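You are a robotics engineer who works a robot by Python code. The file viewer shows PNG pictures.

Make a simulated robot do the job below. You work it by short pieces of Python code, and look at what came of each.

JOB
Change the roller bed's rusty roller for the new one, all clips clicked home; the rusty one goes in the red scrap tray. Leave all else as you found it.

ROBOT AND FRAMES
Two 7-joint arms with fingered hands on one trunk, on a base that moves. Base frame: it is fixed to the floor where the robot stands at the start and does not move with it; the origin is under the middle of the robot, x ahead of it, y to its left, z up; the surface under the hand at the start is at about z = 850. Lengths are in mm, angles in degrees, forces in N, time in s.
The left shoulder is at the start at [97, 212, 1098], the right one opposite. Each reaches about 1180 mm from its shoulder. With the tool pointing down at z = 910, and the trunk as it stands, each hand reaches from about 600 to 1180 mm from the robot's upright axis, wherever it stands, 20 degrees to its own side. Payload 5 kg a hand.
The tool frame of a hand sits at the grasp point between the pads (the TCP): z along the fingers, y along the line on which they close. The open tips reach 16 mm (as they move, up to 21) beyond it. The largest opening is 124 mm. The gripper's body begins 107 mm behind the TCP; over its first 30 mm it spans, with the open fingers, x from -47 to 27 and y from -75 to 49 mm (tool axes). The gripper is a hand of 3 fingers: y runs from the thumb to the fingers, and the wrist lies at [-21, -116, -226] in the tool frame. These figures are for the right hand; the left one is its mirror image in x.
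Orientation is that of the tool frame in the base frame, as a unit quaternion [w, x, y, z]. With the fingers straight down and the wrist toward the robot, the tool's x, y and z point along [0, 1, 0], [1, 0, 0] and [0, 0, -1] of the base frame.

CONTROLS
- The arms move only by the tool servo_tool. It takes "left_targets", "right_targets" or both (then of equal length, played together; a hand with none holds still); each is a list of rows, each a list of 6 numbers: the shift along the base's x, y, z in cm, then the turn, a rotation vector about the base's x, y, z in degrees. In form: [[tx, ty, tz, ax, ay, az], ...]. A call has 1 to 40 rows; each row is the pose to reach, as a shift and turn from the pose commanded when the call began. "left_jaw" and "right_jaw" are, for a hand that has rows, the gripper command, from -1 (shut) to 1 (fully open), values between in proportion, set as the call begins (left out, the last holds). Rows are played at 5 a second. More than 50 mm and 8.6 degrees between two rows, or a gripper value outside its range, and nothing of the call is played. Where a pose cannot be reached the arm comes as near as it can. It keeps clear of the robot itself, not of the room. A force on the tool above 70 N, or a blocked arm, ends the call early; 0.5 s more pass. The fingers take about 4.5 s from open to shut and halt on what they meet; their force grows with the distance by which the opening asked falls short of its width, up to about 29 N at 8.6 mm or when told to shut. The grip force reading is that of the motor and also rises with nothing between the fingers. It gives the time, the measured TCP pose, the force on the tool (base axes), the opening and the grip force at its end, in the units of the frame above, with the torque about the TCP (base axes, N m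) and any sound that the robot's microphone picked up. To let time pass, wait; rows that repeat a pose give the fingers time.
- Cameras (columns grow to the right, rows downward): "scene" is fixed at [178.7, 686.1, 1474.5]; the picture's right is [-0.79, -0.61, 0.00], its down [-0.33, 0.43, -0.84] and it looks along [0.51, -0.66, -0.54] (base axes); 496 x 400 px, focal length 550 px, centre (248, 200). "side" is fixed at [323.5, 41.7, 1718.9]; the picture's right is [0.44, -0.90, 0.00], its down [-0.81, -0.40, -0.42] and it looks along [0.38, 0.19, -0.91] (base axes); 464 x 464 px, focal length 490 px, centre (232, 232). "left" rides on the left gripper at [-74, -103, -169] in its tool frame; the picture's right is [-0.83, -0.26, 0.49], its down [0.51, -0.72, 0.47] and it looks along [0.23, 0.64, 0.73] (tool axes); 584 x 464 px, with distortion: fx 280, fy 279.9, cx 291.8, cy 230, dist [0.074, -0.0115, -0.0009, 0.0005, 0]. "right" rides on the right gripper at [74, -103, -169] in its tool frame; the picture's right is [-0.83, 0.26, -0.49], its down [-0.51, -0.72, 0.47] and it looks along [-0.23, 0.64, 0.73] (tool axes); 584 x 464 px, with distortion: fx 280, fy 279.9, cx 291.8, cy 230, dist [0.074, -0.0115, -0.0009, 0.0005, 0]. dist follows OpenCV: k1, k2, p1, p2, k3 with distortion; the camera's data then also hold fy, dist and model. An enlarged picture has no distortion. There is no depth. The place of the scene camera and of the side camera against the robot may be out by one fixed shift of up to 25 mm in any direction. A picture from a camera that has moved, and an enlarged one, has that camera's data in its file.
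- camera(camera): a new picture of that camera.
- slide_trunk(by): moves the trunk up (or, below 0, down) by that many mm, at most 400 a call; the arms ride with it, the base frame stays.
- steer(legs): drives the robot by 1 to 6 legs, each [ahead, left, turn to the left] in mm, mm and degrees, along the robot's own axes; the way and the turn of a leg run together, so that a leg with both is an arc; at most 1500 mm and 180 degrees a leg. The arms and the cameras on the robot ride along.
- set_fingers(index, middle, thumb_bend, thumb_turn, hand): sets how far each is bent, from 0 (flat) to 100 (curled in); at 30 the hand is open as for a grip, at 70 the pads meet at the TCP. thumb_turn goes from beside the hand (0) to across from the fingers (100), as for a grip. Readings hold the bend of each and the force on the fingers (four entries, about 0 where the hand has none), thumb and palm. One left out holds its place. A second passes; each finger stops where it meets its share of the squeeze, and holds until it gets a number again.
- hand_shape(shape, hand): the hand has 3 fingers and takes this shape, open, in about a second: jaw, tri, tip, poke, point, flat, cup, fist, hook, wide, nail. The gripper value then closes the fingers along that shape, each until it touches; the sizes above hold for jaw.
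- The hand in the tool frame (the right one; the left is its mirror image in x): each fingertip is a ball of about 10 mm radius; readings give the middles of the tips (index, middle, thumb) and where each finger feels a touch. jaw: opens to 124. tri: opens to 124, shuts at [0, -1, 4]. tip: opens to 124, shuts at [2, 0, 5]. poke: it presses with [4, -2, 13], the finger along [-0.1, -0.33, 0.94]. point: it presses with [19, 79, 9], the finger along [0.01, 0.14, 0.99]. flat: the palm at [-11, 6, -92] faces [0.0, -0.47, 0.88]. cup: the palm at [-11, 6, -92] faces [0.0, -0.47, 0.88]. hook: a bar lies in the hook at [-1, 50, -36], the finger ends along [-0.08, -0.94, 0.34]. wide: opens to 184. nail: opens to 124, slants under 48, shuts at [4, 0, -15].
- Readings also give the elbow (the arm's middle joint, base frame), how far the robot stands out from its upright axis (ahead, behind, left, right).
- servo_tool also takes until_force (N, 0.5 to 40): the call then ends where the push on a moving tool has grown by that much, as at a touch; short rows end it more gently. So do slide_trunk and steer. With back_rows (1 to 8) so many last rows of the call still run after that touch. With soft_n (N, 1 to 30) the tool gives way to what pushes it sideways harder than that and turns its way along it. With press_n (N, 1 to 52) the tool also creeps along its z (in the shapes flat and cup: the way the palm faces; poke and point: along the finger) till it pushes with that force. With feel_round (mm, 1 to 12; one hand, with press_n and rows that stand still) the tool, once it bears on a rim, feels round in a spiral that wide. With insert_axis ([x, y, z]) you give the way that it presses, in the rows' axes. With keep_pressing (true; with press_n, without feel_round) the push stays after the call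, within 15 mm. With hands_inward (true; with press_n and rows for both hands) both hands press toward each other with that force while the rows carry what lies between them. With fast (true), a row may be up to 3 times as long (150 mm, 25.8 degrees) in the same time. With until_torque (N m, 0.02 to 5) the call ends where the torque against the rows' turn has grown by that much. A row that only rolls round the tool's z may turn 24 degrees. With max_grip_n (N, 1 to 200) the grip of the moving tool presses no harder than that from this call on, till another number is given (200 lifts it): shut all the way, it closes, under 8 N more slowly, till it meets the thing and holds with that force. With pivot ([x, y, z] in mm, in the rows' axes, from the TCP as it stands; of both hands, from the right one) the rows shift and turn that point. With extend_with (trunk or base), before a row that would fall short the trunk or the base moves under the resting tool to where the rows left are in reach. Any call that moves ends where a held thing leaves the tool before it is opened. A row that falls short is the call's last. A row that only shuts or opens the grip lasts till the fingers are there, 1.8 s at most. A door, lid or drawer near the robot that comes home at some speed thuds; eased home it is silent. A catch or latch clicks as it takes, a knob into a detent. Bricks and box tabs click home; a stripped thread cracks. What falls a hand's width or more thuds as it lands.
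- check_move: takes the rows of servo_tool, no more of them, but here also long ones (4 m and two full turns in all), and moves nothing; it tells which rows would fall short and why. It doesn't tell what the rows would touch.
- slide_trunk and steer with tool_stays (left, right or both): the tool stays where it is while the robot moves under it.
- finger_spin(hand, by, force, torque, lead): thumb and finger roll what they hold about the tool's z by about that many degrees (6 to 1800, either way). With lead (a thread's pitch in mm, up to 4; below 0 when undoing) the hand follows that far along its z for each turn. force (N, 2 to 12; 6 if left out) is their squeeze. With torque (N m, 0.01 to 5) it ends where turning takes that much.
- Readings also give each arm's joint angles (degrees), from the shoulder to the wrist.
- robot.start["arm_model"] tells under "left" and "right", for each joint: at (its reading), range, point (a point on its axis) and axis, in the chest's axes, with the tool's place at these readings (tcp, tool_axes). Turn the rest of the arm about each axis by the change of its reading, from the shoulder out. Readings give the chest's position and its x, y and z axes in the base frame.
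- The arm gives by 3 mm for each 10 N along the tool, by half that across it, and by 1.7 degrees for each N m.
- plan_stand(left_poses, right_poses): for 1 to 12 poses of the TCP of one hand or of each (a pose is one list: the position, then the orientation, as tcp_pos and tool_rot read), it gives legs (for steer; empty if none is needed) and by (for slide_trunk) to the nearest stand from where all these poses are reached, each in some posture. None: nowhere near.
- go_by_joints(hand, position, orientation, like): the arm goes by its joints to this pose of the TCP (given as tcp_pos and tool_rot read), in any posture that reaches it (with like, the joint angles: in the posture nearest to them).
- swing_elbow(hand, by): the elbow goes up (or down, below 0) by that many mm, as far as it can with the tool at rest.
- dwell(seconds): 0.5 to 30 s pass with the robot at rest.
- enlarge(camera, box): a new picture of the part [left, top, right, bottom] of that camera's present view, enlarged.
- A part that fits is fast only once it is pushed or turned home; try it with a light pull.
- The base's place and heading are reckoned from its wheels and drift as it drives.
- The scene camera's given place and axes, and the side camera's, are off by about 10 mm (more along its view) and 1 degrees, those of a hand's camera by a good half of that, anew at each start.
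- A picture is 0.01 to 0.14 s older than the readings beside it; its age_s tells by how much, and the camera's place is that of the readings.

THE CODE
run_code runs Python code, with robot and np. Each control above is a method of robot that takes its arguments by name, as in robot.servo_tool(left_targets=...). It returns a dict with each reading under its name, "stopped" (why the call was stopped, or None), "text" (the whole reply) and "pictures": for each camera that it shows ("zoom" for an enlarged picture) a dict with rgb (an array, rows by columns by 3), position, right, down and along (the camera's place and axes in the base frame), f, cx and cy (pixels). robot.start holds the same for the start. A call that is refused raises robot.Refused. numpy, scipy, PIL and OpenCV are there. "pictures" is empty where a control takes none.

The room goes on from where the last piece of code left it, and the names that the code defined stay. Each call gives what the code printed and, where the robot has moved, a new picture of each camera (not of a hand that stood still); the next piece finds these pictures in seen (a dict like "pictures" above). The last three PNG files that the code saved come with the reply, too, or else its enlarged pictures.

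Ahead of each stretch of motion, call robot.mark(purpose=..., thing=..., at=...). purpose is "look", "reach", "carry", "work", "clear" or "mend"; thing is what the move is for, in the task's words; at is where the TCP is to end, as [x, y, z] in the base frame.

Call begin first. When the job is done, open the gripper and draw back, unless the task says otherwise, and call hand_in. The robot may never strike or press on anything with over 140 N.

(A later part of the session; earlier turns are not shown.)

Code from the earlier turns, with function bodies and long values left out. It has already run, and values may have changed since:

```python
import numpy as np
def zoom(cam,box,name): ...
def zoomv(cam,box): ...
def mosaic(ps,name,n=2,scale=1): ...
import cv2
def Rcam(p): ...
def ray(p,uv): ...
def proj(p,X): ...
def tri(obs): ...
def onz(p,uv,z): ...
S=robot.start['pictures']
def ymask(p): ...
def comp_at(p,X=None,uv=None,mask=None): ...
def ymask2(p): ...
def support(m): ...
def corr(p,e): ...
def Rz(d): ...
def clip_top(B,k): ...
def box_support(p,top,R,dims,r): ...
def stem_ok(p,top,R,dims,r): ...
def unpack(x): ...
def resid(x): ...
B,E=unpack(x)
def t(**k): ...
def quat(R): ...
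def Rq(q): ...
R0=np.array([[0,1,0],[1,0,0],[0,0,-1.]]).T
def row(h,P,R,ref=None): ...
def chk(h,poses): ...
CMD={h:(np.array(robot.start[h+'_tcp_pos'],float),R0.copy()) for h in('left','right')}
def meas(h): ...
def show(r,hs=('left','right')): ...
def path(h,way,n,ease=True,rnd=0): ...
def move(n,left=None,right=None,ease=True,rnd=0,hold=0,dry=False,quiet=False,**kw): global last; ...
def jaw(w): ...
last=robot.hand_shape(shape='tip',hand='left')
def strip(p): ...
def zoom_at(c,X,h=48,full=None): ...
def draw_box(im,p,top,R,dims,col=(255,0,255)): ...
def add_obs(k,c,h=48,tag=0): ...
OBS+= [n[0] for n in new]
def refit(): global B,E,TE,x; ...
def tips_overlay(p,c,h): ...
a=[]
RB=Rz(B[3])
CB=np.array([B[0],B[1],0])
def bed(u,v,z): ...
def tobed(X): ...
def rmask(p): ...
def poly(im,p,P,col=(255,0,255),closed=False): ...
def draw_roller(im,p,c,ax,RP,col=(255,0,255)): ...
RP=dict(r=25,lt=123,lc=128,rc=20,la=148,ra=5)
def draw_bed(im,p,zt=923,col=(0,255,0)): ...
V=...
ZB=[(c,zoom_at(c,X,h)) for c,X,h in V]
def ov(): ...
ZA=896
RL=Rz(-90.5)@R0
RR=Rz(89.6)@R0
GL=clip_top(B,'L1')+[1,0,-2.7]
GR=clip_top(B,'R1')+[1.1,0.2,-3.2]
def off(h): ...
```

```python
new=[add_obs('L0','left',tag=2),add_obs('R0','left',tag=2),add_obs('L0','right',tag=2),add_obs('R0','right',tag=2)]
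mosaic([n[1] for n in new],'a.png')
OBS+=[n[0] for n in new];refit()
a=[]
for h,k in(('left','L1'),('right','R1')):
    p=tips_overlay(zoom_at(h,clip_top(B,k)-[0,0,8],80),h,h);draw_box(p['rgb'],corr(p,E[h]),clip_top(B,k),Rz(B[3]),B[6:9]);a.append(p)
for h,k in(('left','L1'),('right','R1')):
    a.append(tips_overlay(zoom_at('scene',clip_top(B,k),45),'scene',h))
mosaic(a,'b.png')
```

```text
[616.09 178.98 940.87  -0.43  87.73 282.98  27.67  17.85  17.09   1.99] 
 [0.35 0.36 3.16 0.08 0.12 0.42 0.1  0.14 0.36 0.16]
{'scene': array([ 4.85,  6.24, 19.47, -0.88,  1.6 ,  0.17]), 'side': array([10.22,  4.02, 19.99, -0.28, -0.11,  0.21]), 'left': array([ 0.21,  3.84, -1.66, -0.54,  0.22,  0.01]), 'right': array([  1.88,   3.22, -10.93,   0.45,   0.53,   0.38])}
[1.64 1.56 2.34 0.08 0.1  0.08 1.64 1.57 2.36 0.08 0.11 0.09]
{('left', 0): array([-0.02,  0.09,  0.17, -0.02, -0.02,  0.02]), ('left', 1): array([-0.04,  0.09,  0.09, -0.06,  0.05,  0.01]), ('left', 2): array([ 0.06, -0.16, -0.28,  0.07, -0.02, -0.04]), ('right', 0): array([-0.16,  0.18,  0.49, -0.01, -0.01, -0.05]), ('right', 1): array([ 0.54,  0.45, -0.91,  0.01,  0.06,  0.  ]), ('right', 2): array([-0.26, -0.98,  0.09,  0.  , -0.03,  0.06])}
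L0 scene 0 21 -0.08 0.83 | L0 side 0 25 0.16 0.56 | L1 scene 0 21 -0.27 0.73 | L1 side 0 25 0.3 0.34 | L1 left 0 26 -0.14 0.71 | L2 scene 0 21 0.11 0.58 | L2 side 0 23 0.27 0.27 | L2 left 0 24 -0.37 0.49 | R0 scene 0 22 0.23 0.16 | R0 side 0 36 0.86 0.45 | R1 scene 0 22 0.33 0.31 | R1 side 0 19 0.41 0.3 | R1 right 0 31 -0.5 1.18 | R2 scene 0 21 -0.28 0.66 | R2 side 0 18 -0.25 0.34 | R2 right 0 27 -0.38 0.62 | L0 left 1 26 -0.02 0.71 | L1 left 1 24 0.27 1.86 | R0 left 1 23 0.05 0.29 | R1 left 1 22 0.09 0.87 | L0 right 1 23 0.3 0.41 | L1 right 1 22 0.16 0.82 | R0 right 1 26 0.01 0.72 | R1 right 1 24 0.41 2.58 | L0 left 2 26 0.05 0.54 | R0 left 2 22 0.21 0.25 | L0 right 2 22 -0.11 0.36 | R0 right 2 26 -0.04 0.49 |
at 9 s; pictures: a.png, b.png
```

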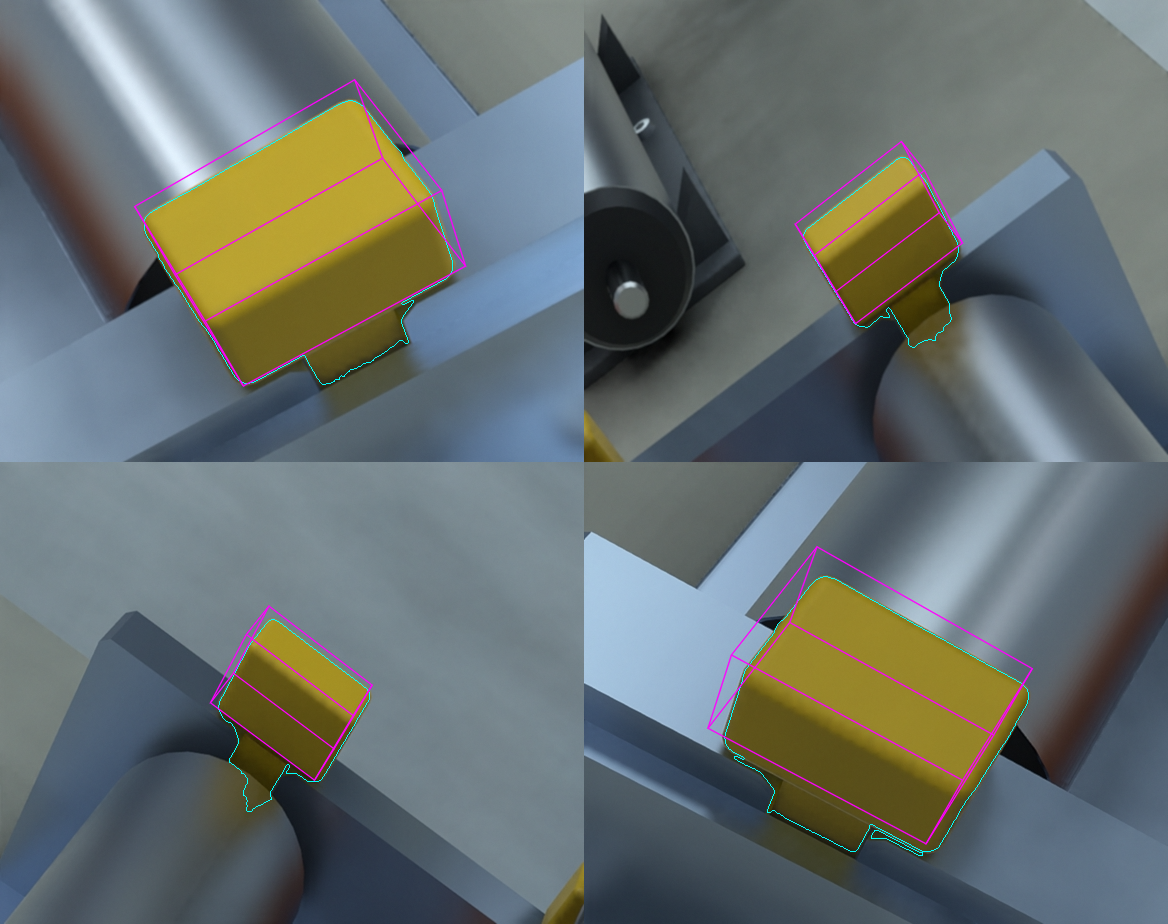

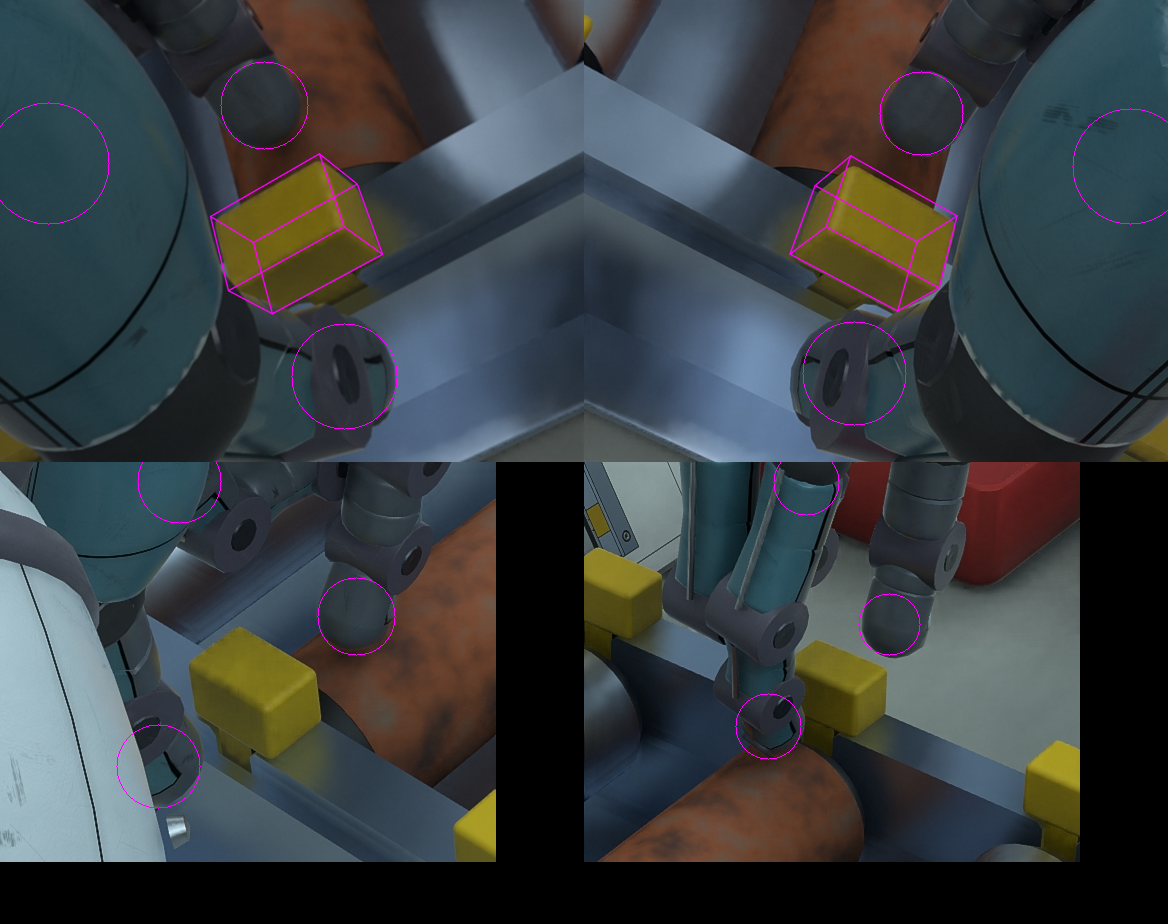

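```python
RB=Rz(B[3]);CB=np.array([B[0],B[1],0])
GL=clip_top(B,'L1')+[1,0.2,-3.0];GR=clip_top(B,'R1')+[1.1,0.0,-3.6]
r=move(3,left=[(GL+[0.3,0,0],RL)],right=[(GR,RR)],hold=7,left_jaw=-1,right_jaw=-1,max_grip_n=20)
```

```text
t 12.5 stopped: None
  > left joints allow a turn about the tool's z of: [130.0, -210.0]
  > right joints allow a turn about the tool's z of: [190.0, -160.0]
  left pos [618.0, 320.6, 938.3] cmd [618.46 320.66 937.87] rot [-90.46  -0.    -0.23] F [-1.2, 3.2, 0.5] T [-0.02, 0.01, 0.06]
    w 14.7 gf 20.0 ff [15.7, 0.1, 0.1, 0.0, 18.1, 0.0] tips [[-3.6, 13.9, 5.5], [12.8, -1.8, -71.2], [-1.4, -18.2, 3.3]] bend [66.0, 100.0, 65.0, 100.0]
     left_mean force [-1.29, 2.21, 0.17]
     left_touch [[-4.1, 7.7, 5.2], None, [-1.1, -9.7, 4.0]]
  right pos [617.9, 38.9, 940.5] cmd [616.13  37.49 937.27] rot [89.31 -0.12 -0.34] F [4.3, -0.2, 4.6] T [0.03, 0.0, -0.09]
    w 13.2 gf 20.0 ff [17.8, 0.1, 0.0, 0.0, 18.6, 0.0] tips [[3.2, 15.3, 5.3], [-12.8, -3.0, -71.0], [0.1, -16.0, 3.3]] bend [66.0, 100.0, 66.0, 100.0]
     right_mean force [4.04, -0.74, 4.23]
     right_touch [[3.1, 8.8, 4.7], None, [-0.8, -9.1, 2.6]]
at 13 s; pictures: scene, right, left, side
```

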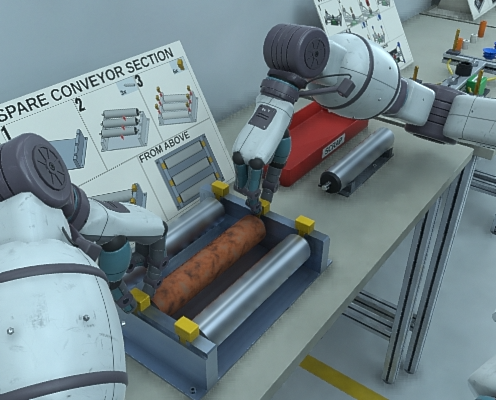

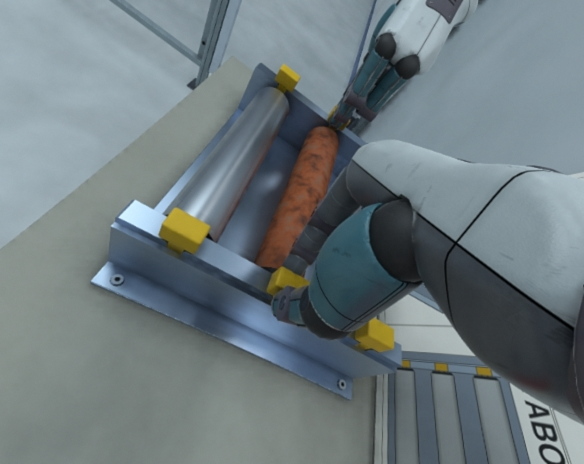

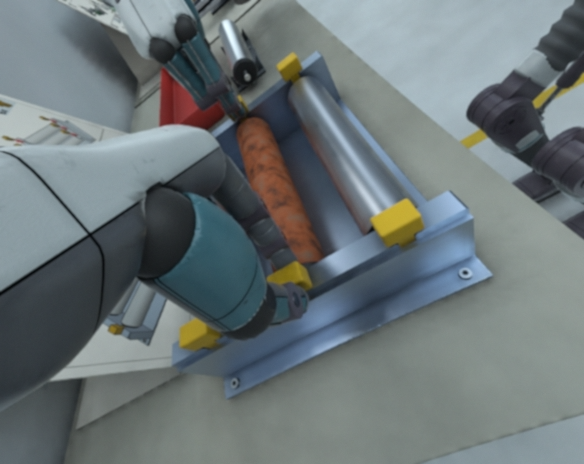

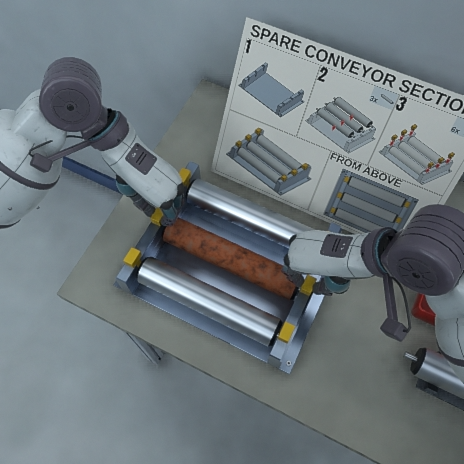

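```python
def look_clips(ks=(('left','L1'),('right','R1'))):
    a=[]
    for h,k in ks:
        p=tips_overlay(zoom_at(h,meas(h)[0]-[0,0,10],60),h,h);draw_box(p['rgb'],corr(p,E[h]),clip_top(B,k),Rz(B[3]),B[6:9]);a.append(p)
        a.append(zoom_at('scene',meas(h)[0]-[0,0,10],35));a.append(zoom_at('side',meas(h)[0]-[0,0,10],35))
    mosaic(a,'a.png',n=3)
look_clips()
```

```text
at 13 s; pictures: a.png
```

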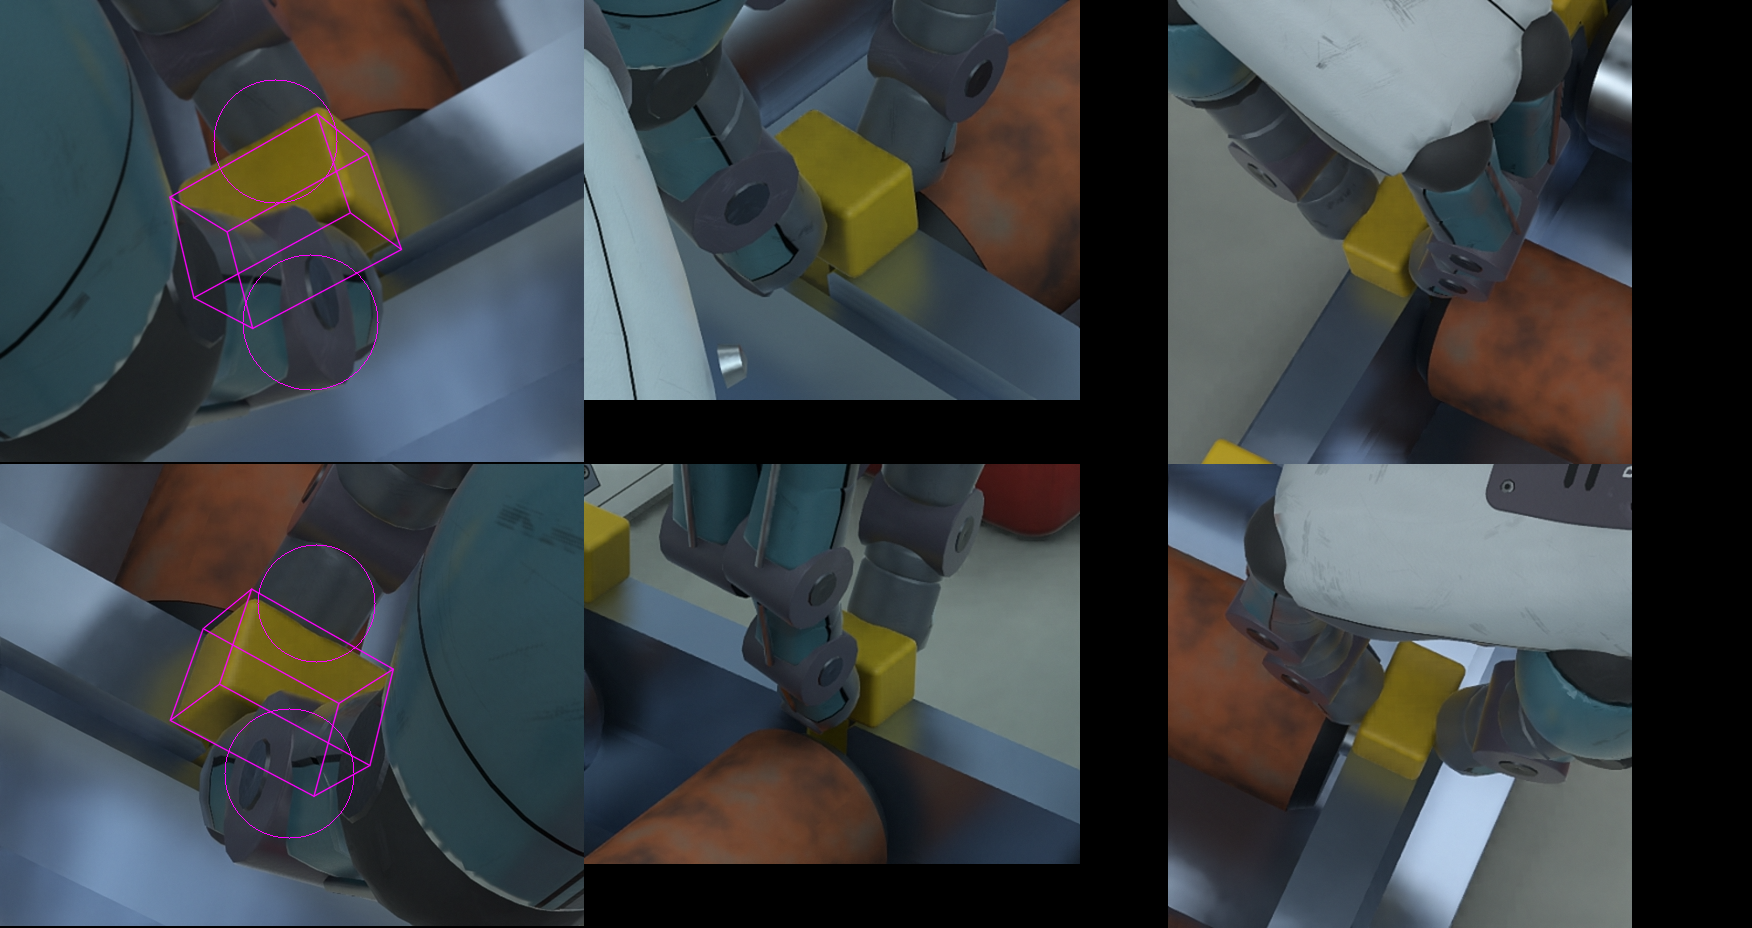

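```python
HOME={h:meas(h) for h in('left','right')};HOMEREAD=last
robot.mark(purpose='work',thing='clips of the rusty roller (pull out)',at=[617.3,38.3,975])
r=move(6,left=[([618.2,321.0,949],RL)],right=[([617.3,38.2,950],RR)],ease=False,until_force=35)
look_clips()
```

```text
t 14.2 stopped: None
  > left joints allow a turn about the tool's z of: [130.0, -210.0]
  > right joints allow a turn about the tool's z of: [190.0, -160.0]
  > heard: pop, pop
  left pos [618.7, 319.6, 948.3] cmd [618.2 321.  949. ] rot [-90.57  -0.    -0.23] F [-0.8, 0.1, 0.2] T [0.0, 0.0, 0.01]
    w 13.7 gf 20.3 ff [18.0, 0.0, 0.0, 0.1, 18.0, 0.0] tips [[-4.4, 15.3, 5.5], [12.8, -1.8, -71.2], [0.2, -16.4, 3.4]] bend [66.0, 100.0, 65.0, 100.0]
     left_touch [[-3.0, 8.4, 5.4], None, [-1.5, -10.5, 2.9]]
  right pos [616.6, 38.7, 949.4] cmd [617.3  38.2 950. ] rot [89.43 -0.   -0.11] F [0.4, -0.8, -1.5] T [-0.03, 0.01, -0.04]
    w 13.0 gf 20.6 ff [18.0, 0.0, 0.0, 0.0, 18.3, 0.0] tips [[2.4, 15.8, 4.5], [-12.8, -3.0, -71.0], [-0.9, -16.0, 3.2]] bend [65.0, 100.0, 66.0, 100.0]
     right_touch [[3.2, 8.8, 5.3], None, [-0.4, -9.1, 3.2]]
at 14 s; pictures: scene, right, left, side, a.png
```

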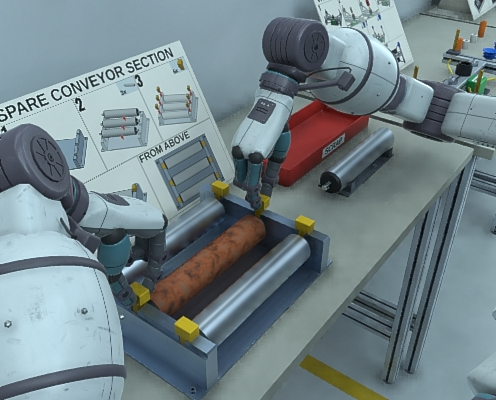

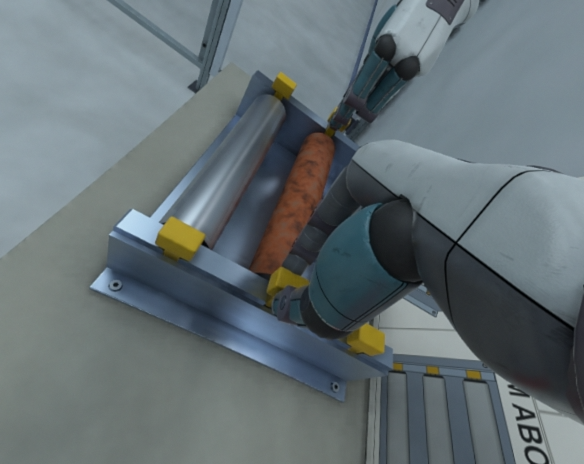

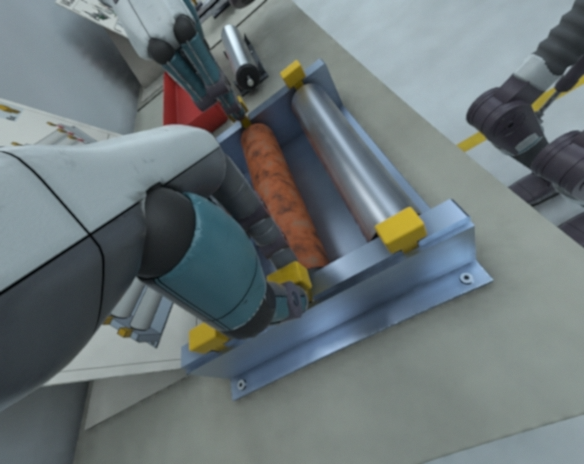

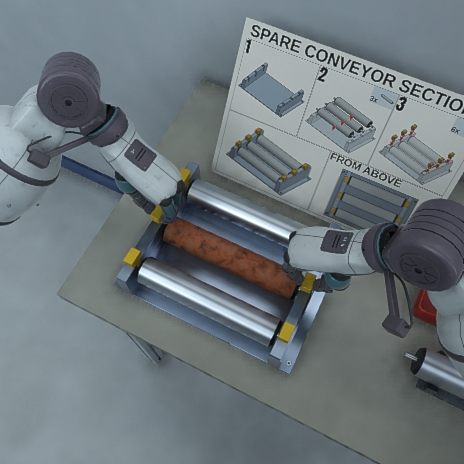

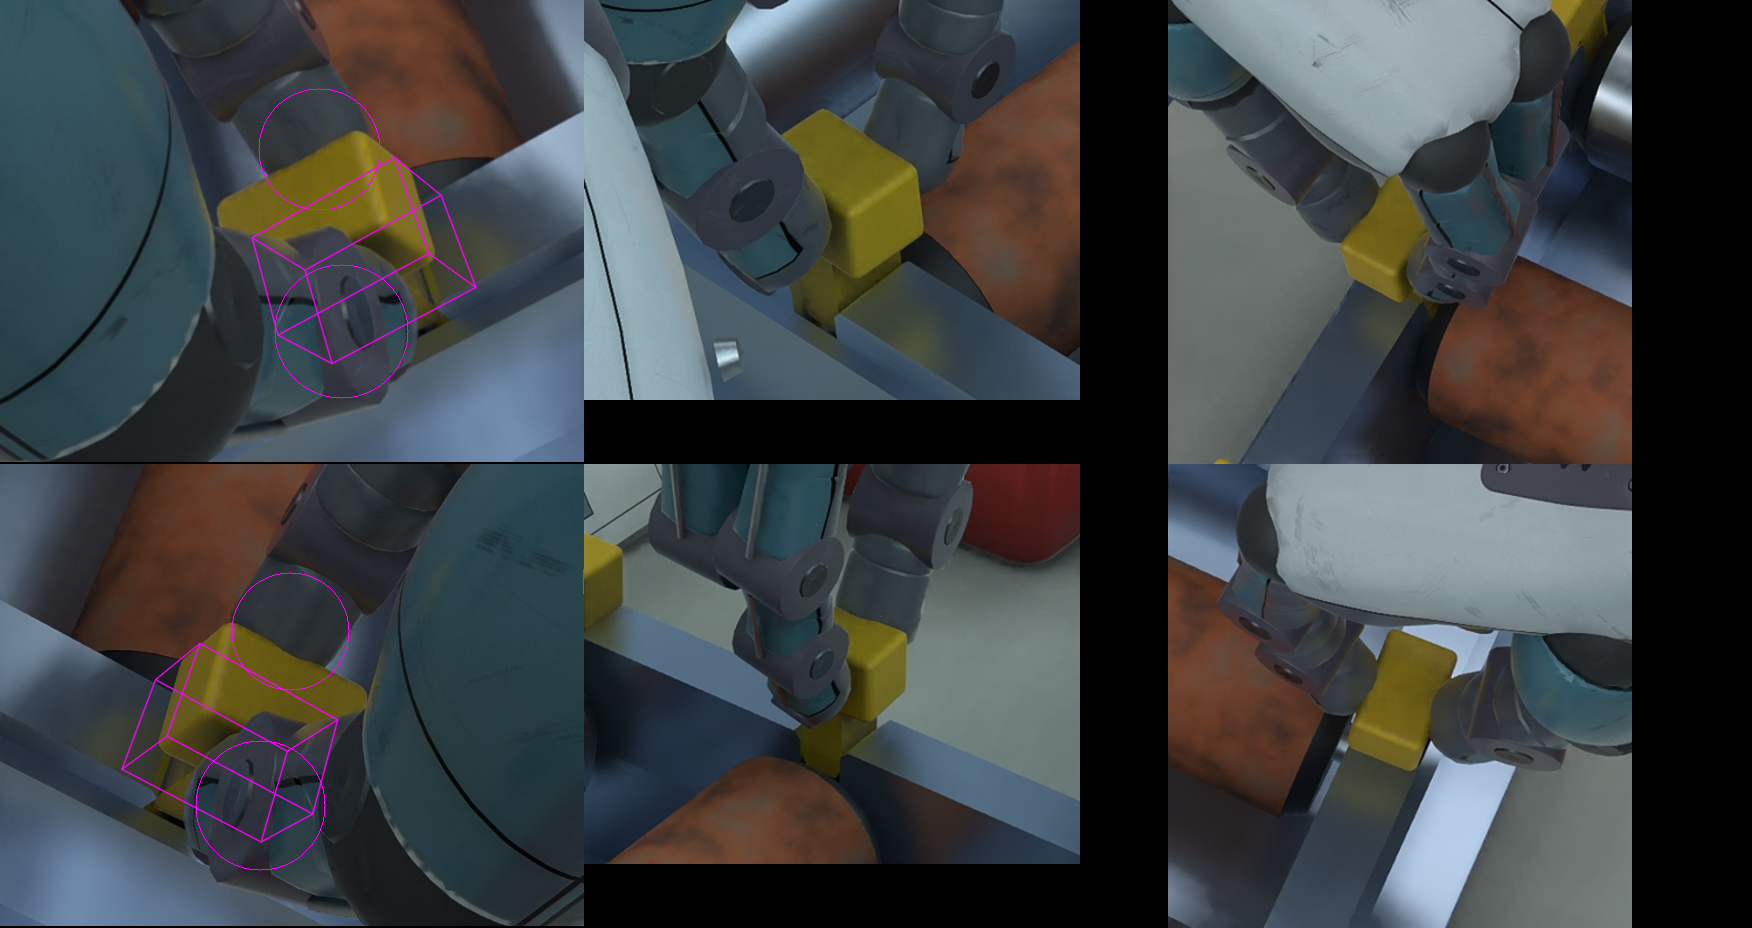

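```python
OUTREAD=last
robot.mark(purpose='carry',thing='clips (aside)',at=[617,-75,888])
wl=[([618.2,321,975],RL),([635,422,980],RL)];wr=[([617.3,38.2,985],RR),([617,-75,985],RR),([617,-75,905],RR)]
print(np.array(path('left',wl,16,True,10)[0])[:,:3]*10);print(np.array(path('right',wr,16,True,10)[0])[:,:3]*10)
r=move(16,left=wl,right=wr,rnd=10)
a=[zoom_at('right',meas('right')[0]-[0,0,20],55),zoom_at('scene',meas('right')[0]-[0,0,20],35),zoom_at('side',meas('right')[0]-[0,0,20],35),zoom_at('left',meas('left')[0]-[0,0,20],55),zoom_at('side',meas('left')[0]-[0,0,20],35),zoom_at('left',bed(0,141,915),48)]
mosaic(a,'a.png',n=3)
```

```text
[[  0.     0.     1.2 ]
 [  0.     0.     4.78]
 [  0.     0.    10.76]
 [  0.05   0.3   18.83]
 [  0.8    4.82  25.18]
 [  2.51  15.08  26.75]
 [  4.39  26.39  27.31]
 [  6.27  37.69  27.87]
 [  8.15  49.    28.43]
 [ 10.03  60.3   28.99]
 [ 11.91  71.61  29.54]
 [ 13.67  82.16  30.07]
 [ 15.04  90.4   30.48]
 [ 16.02  96.29  30.77]
 [ 16.6   99.82  30.94]
 [ 16.8  101.    31.  ]]
[[   0.      0.      2.12]
 [   0.      0.      8.49]
 [   0.      0.     19.1 ]
 [  -0.01   -2.13   31.83]
 [  -0.05  -17.98   35.  ]
 [  -0.1   -38.35   35.  ]
 [  -0.16  -58.72   35.  ]
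 [  -0.21  -79.1    35.  ]
 [  -0.26  -99.47   35.  ]
 [  -0.3  -112.85   28.  ]
 [  -0.3  -113.2     7.98]
 [  -0.3  -113.2   -11.04]
 [  -0.3  -113.2   -25.9 ]
 [  -0.3  -113.2   -36.51]
 [  -0.3  -113.2   -42.88]
 [  -0.3  -113.2   -45.  ]]
t 17.9 stopped: None
  > left joints allow a turn about the tool's z of: [110.0, -140.0]
  > right joints allow a turn about the tool's z of: [190.0, -160.0]
  left pos [634.1, 422.2, 980.7] cmd [635. 422. 980.] rot [-90.57  -0.    -0.23] F [-0.7, 0.9, -1.2] T [0.02, -0.01, -0.04]
    w 13.8 gf 19.6 ff [18.3, 0.1, 0.0, 0.0, 18.3, 0.0] tips [[-4.4, 15.3, 5.5], [12.8, -1.8, -71.2], [-1.0, -17.1, 3.6]] bend [66.0, 100.0, 65.0, 100.0]
     left_touch [[-4.7, 7.3, 5.5], None, [-2.5, -9.8, 2.3]]
  right pos [616.4, -74.1, 905.3] cmd [617. -75. 905.] rot [89.43  0.23  0.11] F [0.2, 0.4, -0.4] T [0.0, -0.01, 0.02]
    w 13.7 gf 19.7 ff [17.9, 0.0, 0.0, 0.1, 17.8, 0.1] tips [[2.4, 15.8, 4.5], [-12.8, -3.0, -71.0], [1.8, -18.0, 3.5]] bend [65.0, 100.0, 65.0, 100.0]
     right_touch [[2.9, 8.6, 4.9], None, [1.5, -9.4, 2.5]]
at 18 s; pictures: scene, right, left, side, a.png
```

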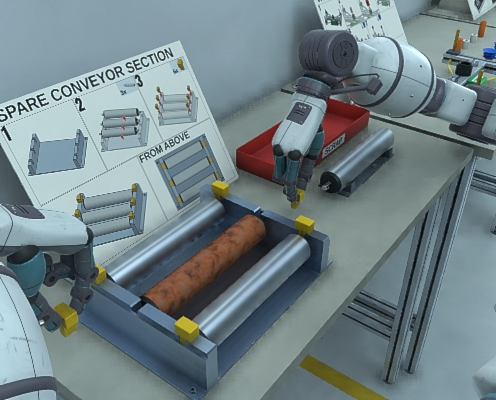

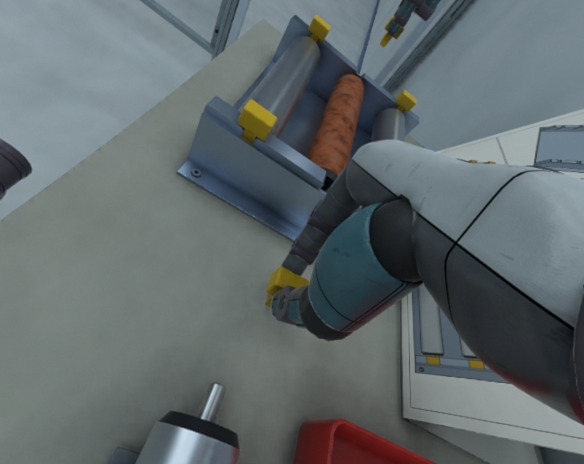

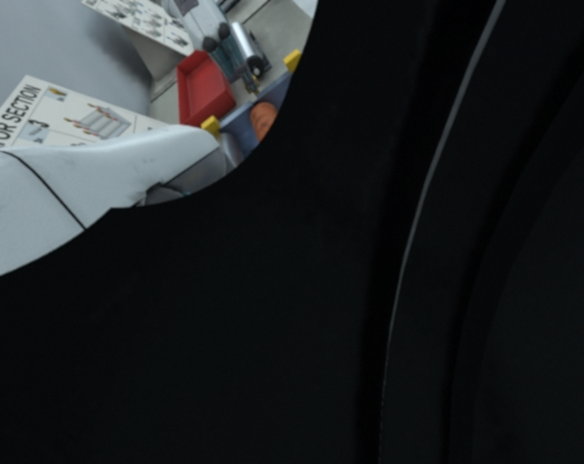

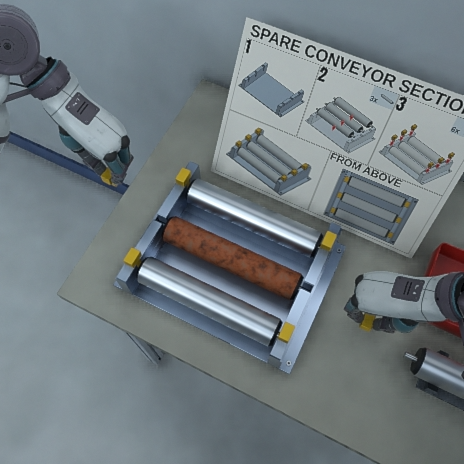

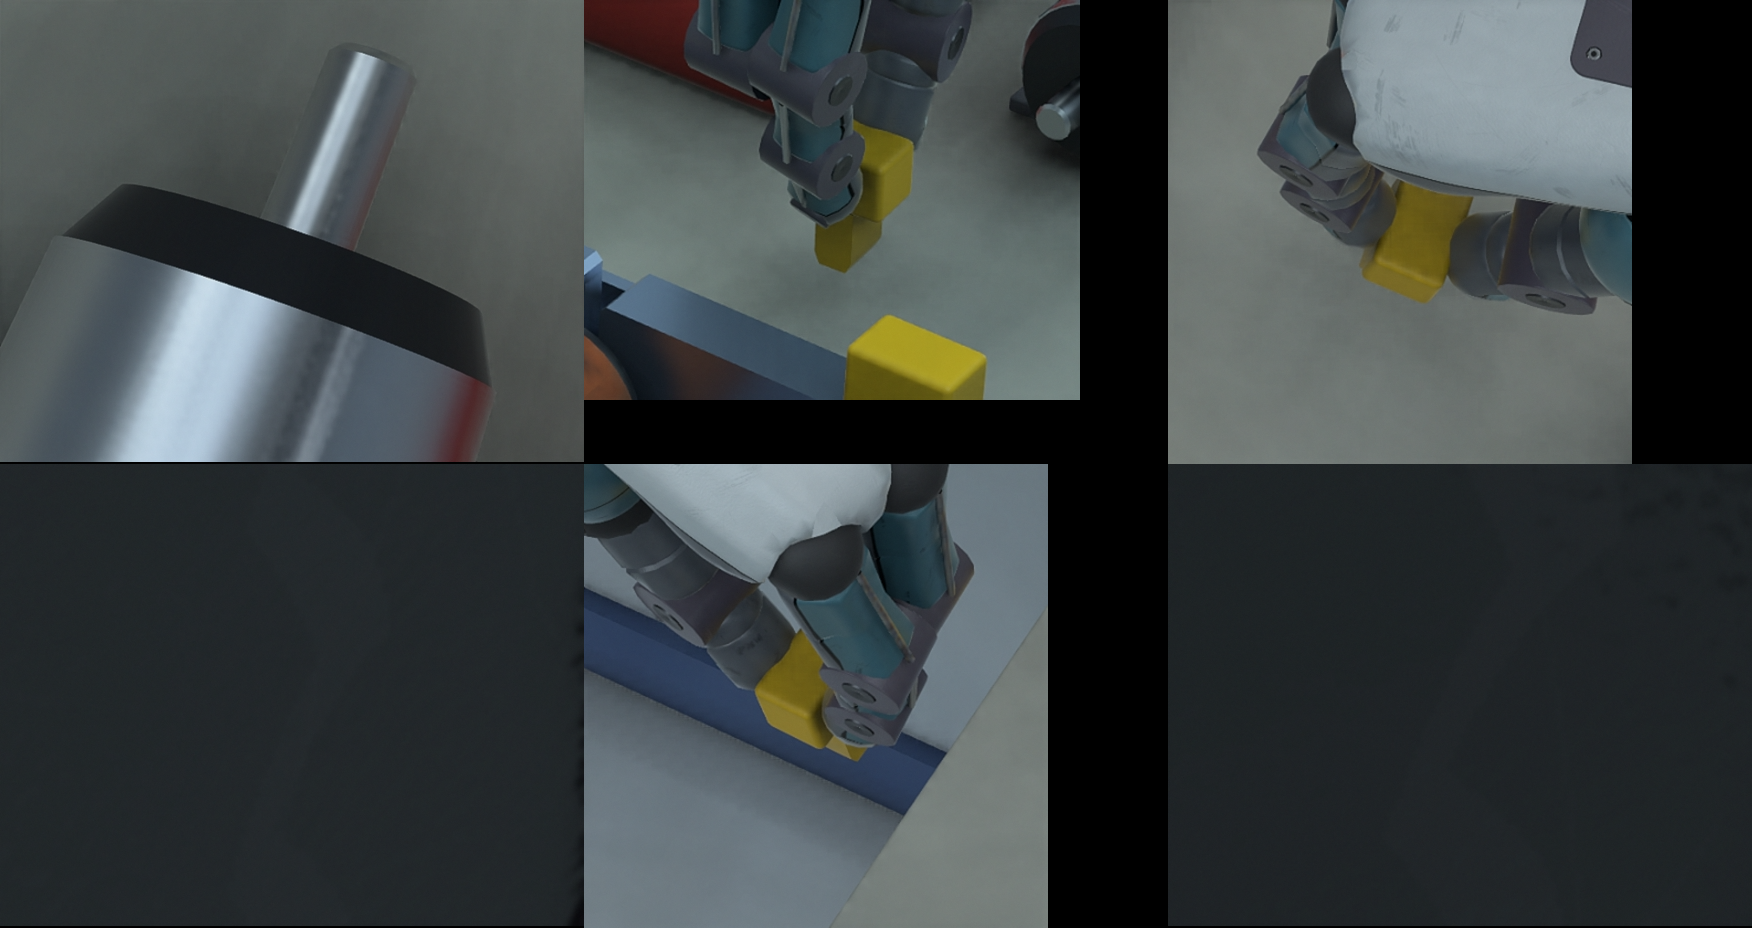

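```python
def cam(c): return robot.camera(camera=c)['pictures'][c]
def zoom_at(c,X,h=48,full=None):
    p=corr(full or cam(c),E[c]);uv=proj(p,X)[0];H,W=S[c]['rgb'].shape[:2];hv=h*H/W
    x0=min(max(uv[0]-h,0),W-2*h);y0=min(max(uv[1]-hv,0),H-2*hv)
    return zoomv(c,[int(x0),int(y0),int(x0+2*h),int(y0+2*hv)])
print(last['left_joint angles'],last['left_elbow'],last['right_joint angles'],last['right_elbow'])
INH={h:(HOME[h][1].T@(clip_top(B,k)-HOME[h][0]),HOME[h][1].T@RB) for h,k in(('left','L1'),('right','R1'))}
def clip_now(h):
    P,R=meas(h);return P+R@INH[h][0],R@INH[h][1]
def draw_clip(p,c,top,R,sl=20):
    p['rgb']=p['rgb'].copy();q=corr(p,E[c]);draw_box(p['rgb'],q,top,R,B[6:9]);draw_box(p['rgb'],q,top-R[:,2]*17,R,[10.5,17.8,sl],(0,255,255));return p
tp,Rc=clip_now('right');tl,Rl=clip_now('left')
a=[draw_clip(zoom_at('right',tp-[0,0,20],50),'right',tp,Rc),draw_clip(zoom_at('scene',tp-[0,0,20],22),'scene',tp,Rc),draw_clip(zoom_at('left',tp-[0,0,20],20),'left',tp,Rc),
draw_clip(zoom_at('right',tl-[0,0,20],25),'right',tl,Rl),draw_clip(zoom_at('scene',tl-[0,0,20],35),'scene',tl,Rl),zoom_at('right',tl-[0,0,20],25)]
mosaic(a,'a.png',n=3)
```

```text
[87.1, 65.5, -25.2, 98.2, 113.0, -102.8, -56.4] [282.0, 639.3, 993.6] [96.7, 45.0, -49.5, 117.2, 95.6, -82.2, -24.2] [422.9, -529.0, 944.1]
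at 18 s; pictures: a.png
```

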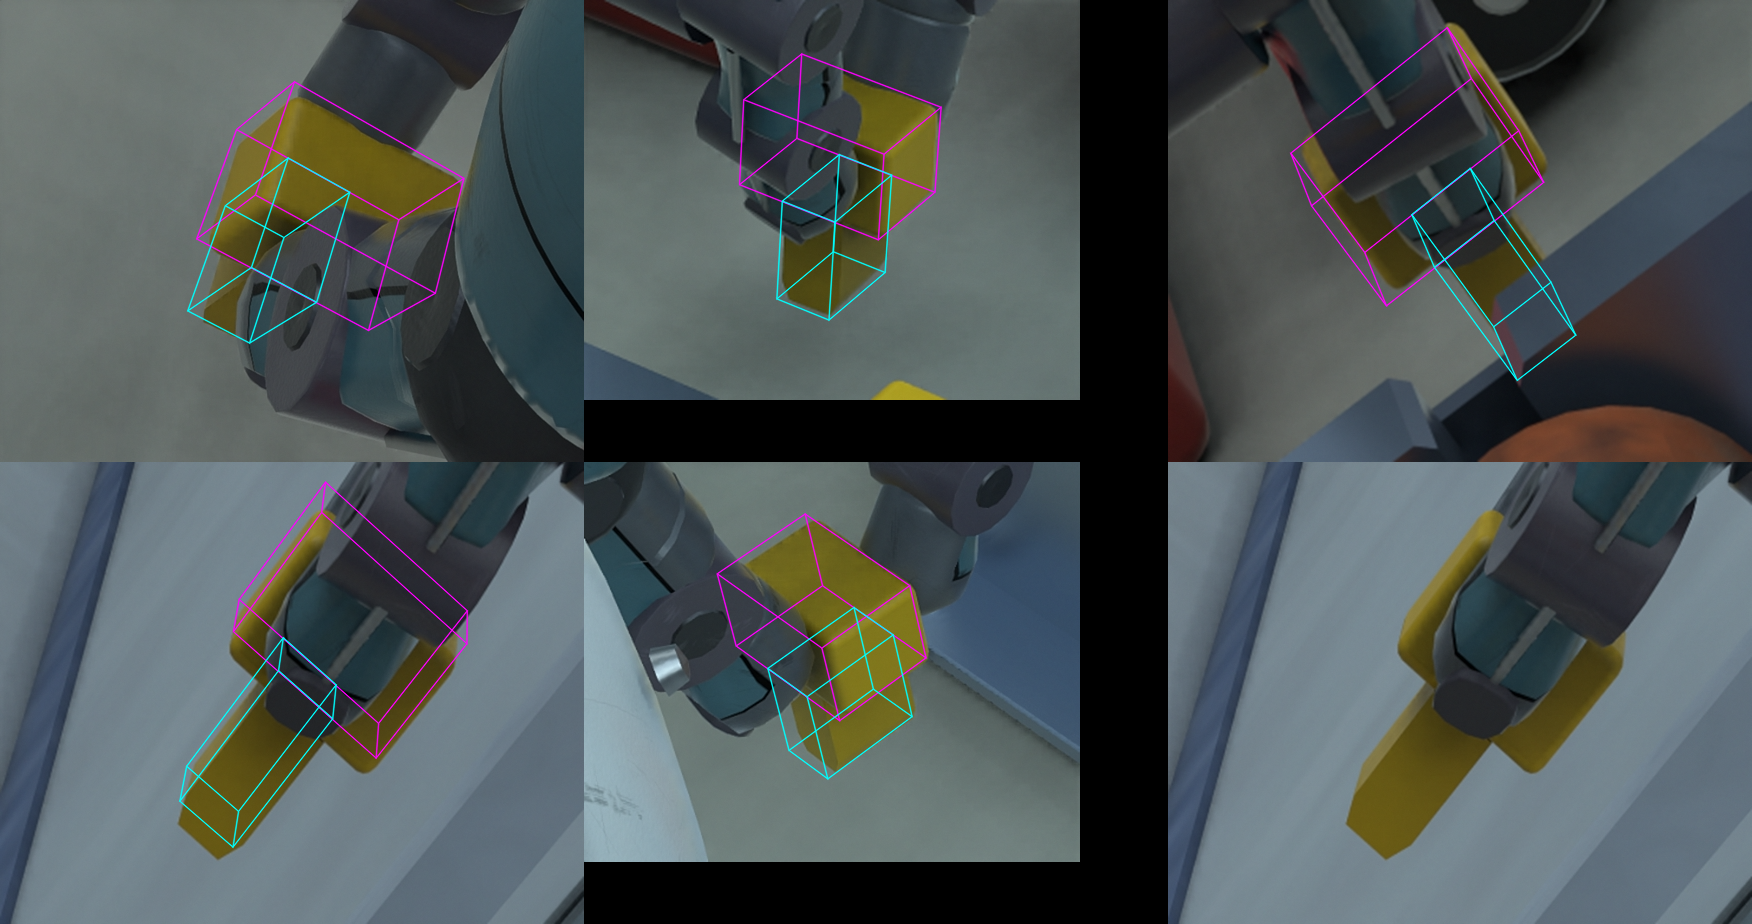

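```python
el=np.array(last['right_elbow']);p=zoom_at('scene',el,90);q=corr(p,E['scene']);im=p['rgb'].copy();uv=proj(q,el)[0]
cv2.circle(im,(int(uv[0]),int(uv[1])),int(60*q['f']/((el-q['position'])@q['along'])),(255,0,255),1);poly(im,q,[el,[el[0],el[1],850]])
new=[add_obs('R0','right',tag=3),add_obs('L0','right',tag=3),add_obs('L2','right',tag=3)]
mosaic([{'rgb':im}]+[n[1] for n in new],'a.png')
OBS+=[n[0] for n in new];refit()
NR=np.array([595,-304,878.])
ZN=[(c,zoom_at(c,X,h)) for c,X,h in[('right',NR+[0,130,0],70),('side',NR+[0,120,0],39),('scene',NR+[0,120,0],25),('scene',NR+[0,-110,0],25),('left',NR,40),('scene',NR,50)]]
def ovn(NR,yaw):
    a=[]
    for c,p in ZN:
        im=p['rgb'].copy();q=corr(p,E[c]+TE.get((c,3),0));draw_roller(im,q,NR,Rz(yaw)[:,1],RP);a.append({'rgb':im})
    mosaic(a,'b.png',n=3)
ovn(NR,0)
```

```text
[616.49 179.23 940.2   -0.32  87.81 283.14  27.71  17.87  17.13   2.  ] 
 [0.34 0.36 3.19 0.07 0.11 0.4  0.09 0.14 0.34 0.15]
{'scene': array([ 5.99,  6.62, 19.31, -0.89,  1.49,  0.11]), 'side': array([10.23,  4.08, 20.2 , -0.26, -0.12,  0.1 ]), 'left': array([ 0.64,  4.12, -1.57, -0.62,  0.15, -0.05]), 'right': array([  2.81,   3.24, -10.45,   0.52,   0.33,   0.41])}
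[1.65 1.57 2.36 0.08 0.1  0.08 1.62 1.57 2.37 0.07 0.08 0.07]
{('left', 0): array([-0.11,  0.11,  0.18, -0.02, -0.05,  0.03]), ('left', 1): array([-0.  ,  0.07,  0.09, -0.06,  0.06,  0.01]), ('left', 2): array([ 0.11, -0.16, -0.3 ,  0.07, -0.01, -0.03]), ('right', 0): array([-0.17,  0.18,  0.97,  0.01,  0.  , -0.06]), ('right', 1): array([ 0.65,  1.18, -0.92,  0.  ,  0.09, -0.04]), ('right', 2): array([-0.23, -0.21,  0.08, -0.01, -0.03,  0.03]), ('right', 3): array([-0.05, -0.83, -0.12,  0.01, -0.04,  0.1 ])}
L0 scene 0 21 -0.07 0.83 | L0 side 0 25 0.19 0.58 | L1 scene 0 21 -0.26 0.72 | L1 side 0 25 0.33 0.36 | L1 left 0 26 -0.11 0.71 | L2 scene 0 21 0.12 0.59 | L2 side 0 23 0.28 0.29 | L2 left 0 24 -0.29 0.5 | R0 scene 0 22 0.24 0.15 | R0 side 0 36 0.9 0.45 | R1 scene 0 22 0.34 0.3 | R1 side 0 19 0.43 0.31 | R1 right 0 31 -0.53 1.2 | R2 scene 0 21 -0.27 0.67 | R2 side 0 18 -0.26 0.39 | R2 right 0 27 -0.42 0.71 | L0 left 1 26 0.02 0.71 | L1 left 1 24 0.27 1.87 | R0 left 1 23 0.09 0.3 | R1 left 1 22 0.08 0.88 | L0 right 1 23 0.19 0.32 | L1 right 1 22 0.38 0.76 | R0 right 1 26 -0.15 0.66 | R1 right 1 24 0.5 2.49 | L0 left 2 26 0.05 0.54 | R0 left 2 22 0.23 0.26 | L0 right 2 22 -0.03 0.31 | R0 right 2 26 -0.19 0.44 | R0 right 3 23 -0.0 0.58 | L0 right 3 21 0.06 0.26 | L2 right 3 21 -0.13 0.39 |
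at 18 s; pictures: a.png, b.png
```

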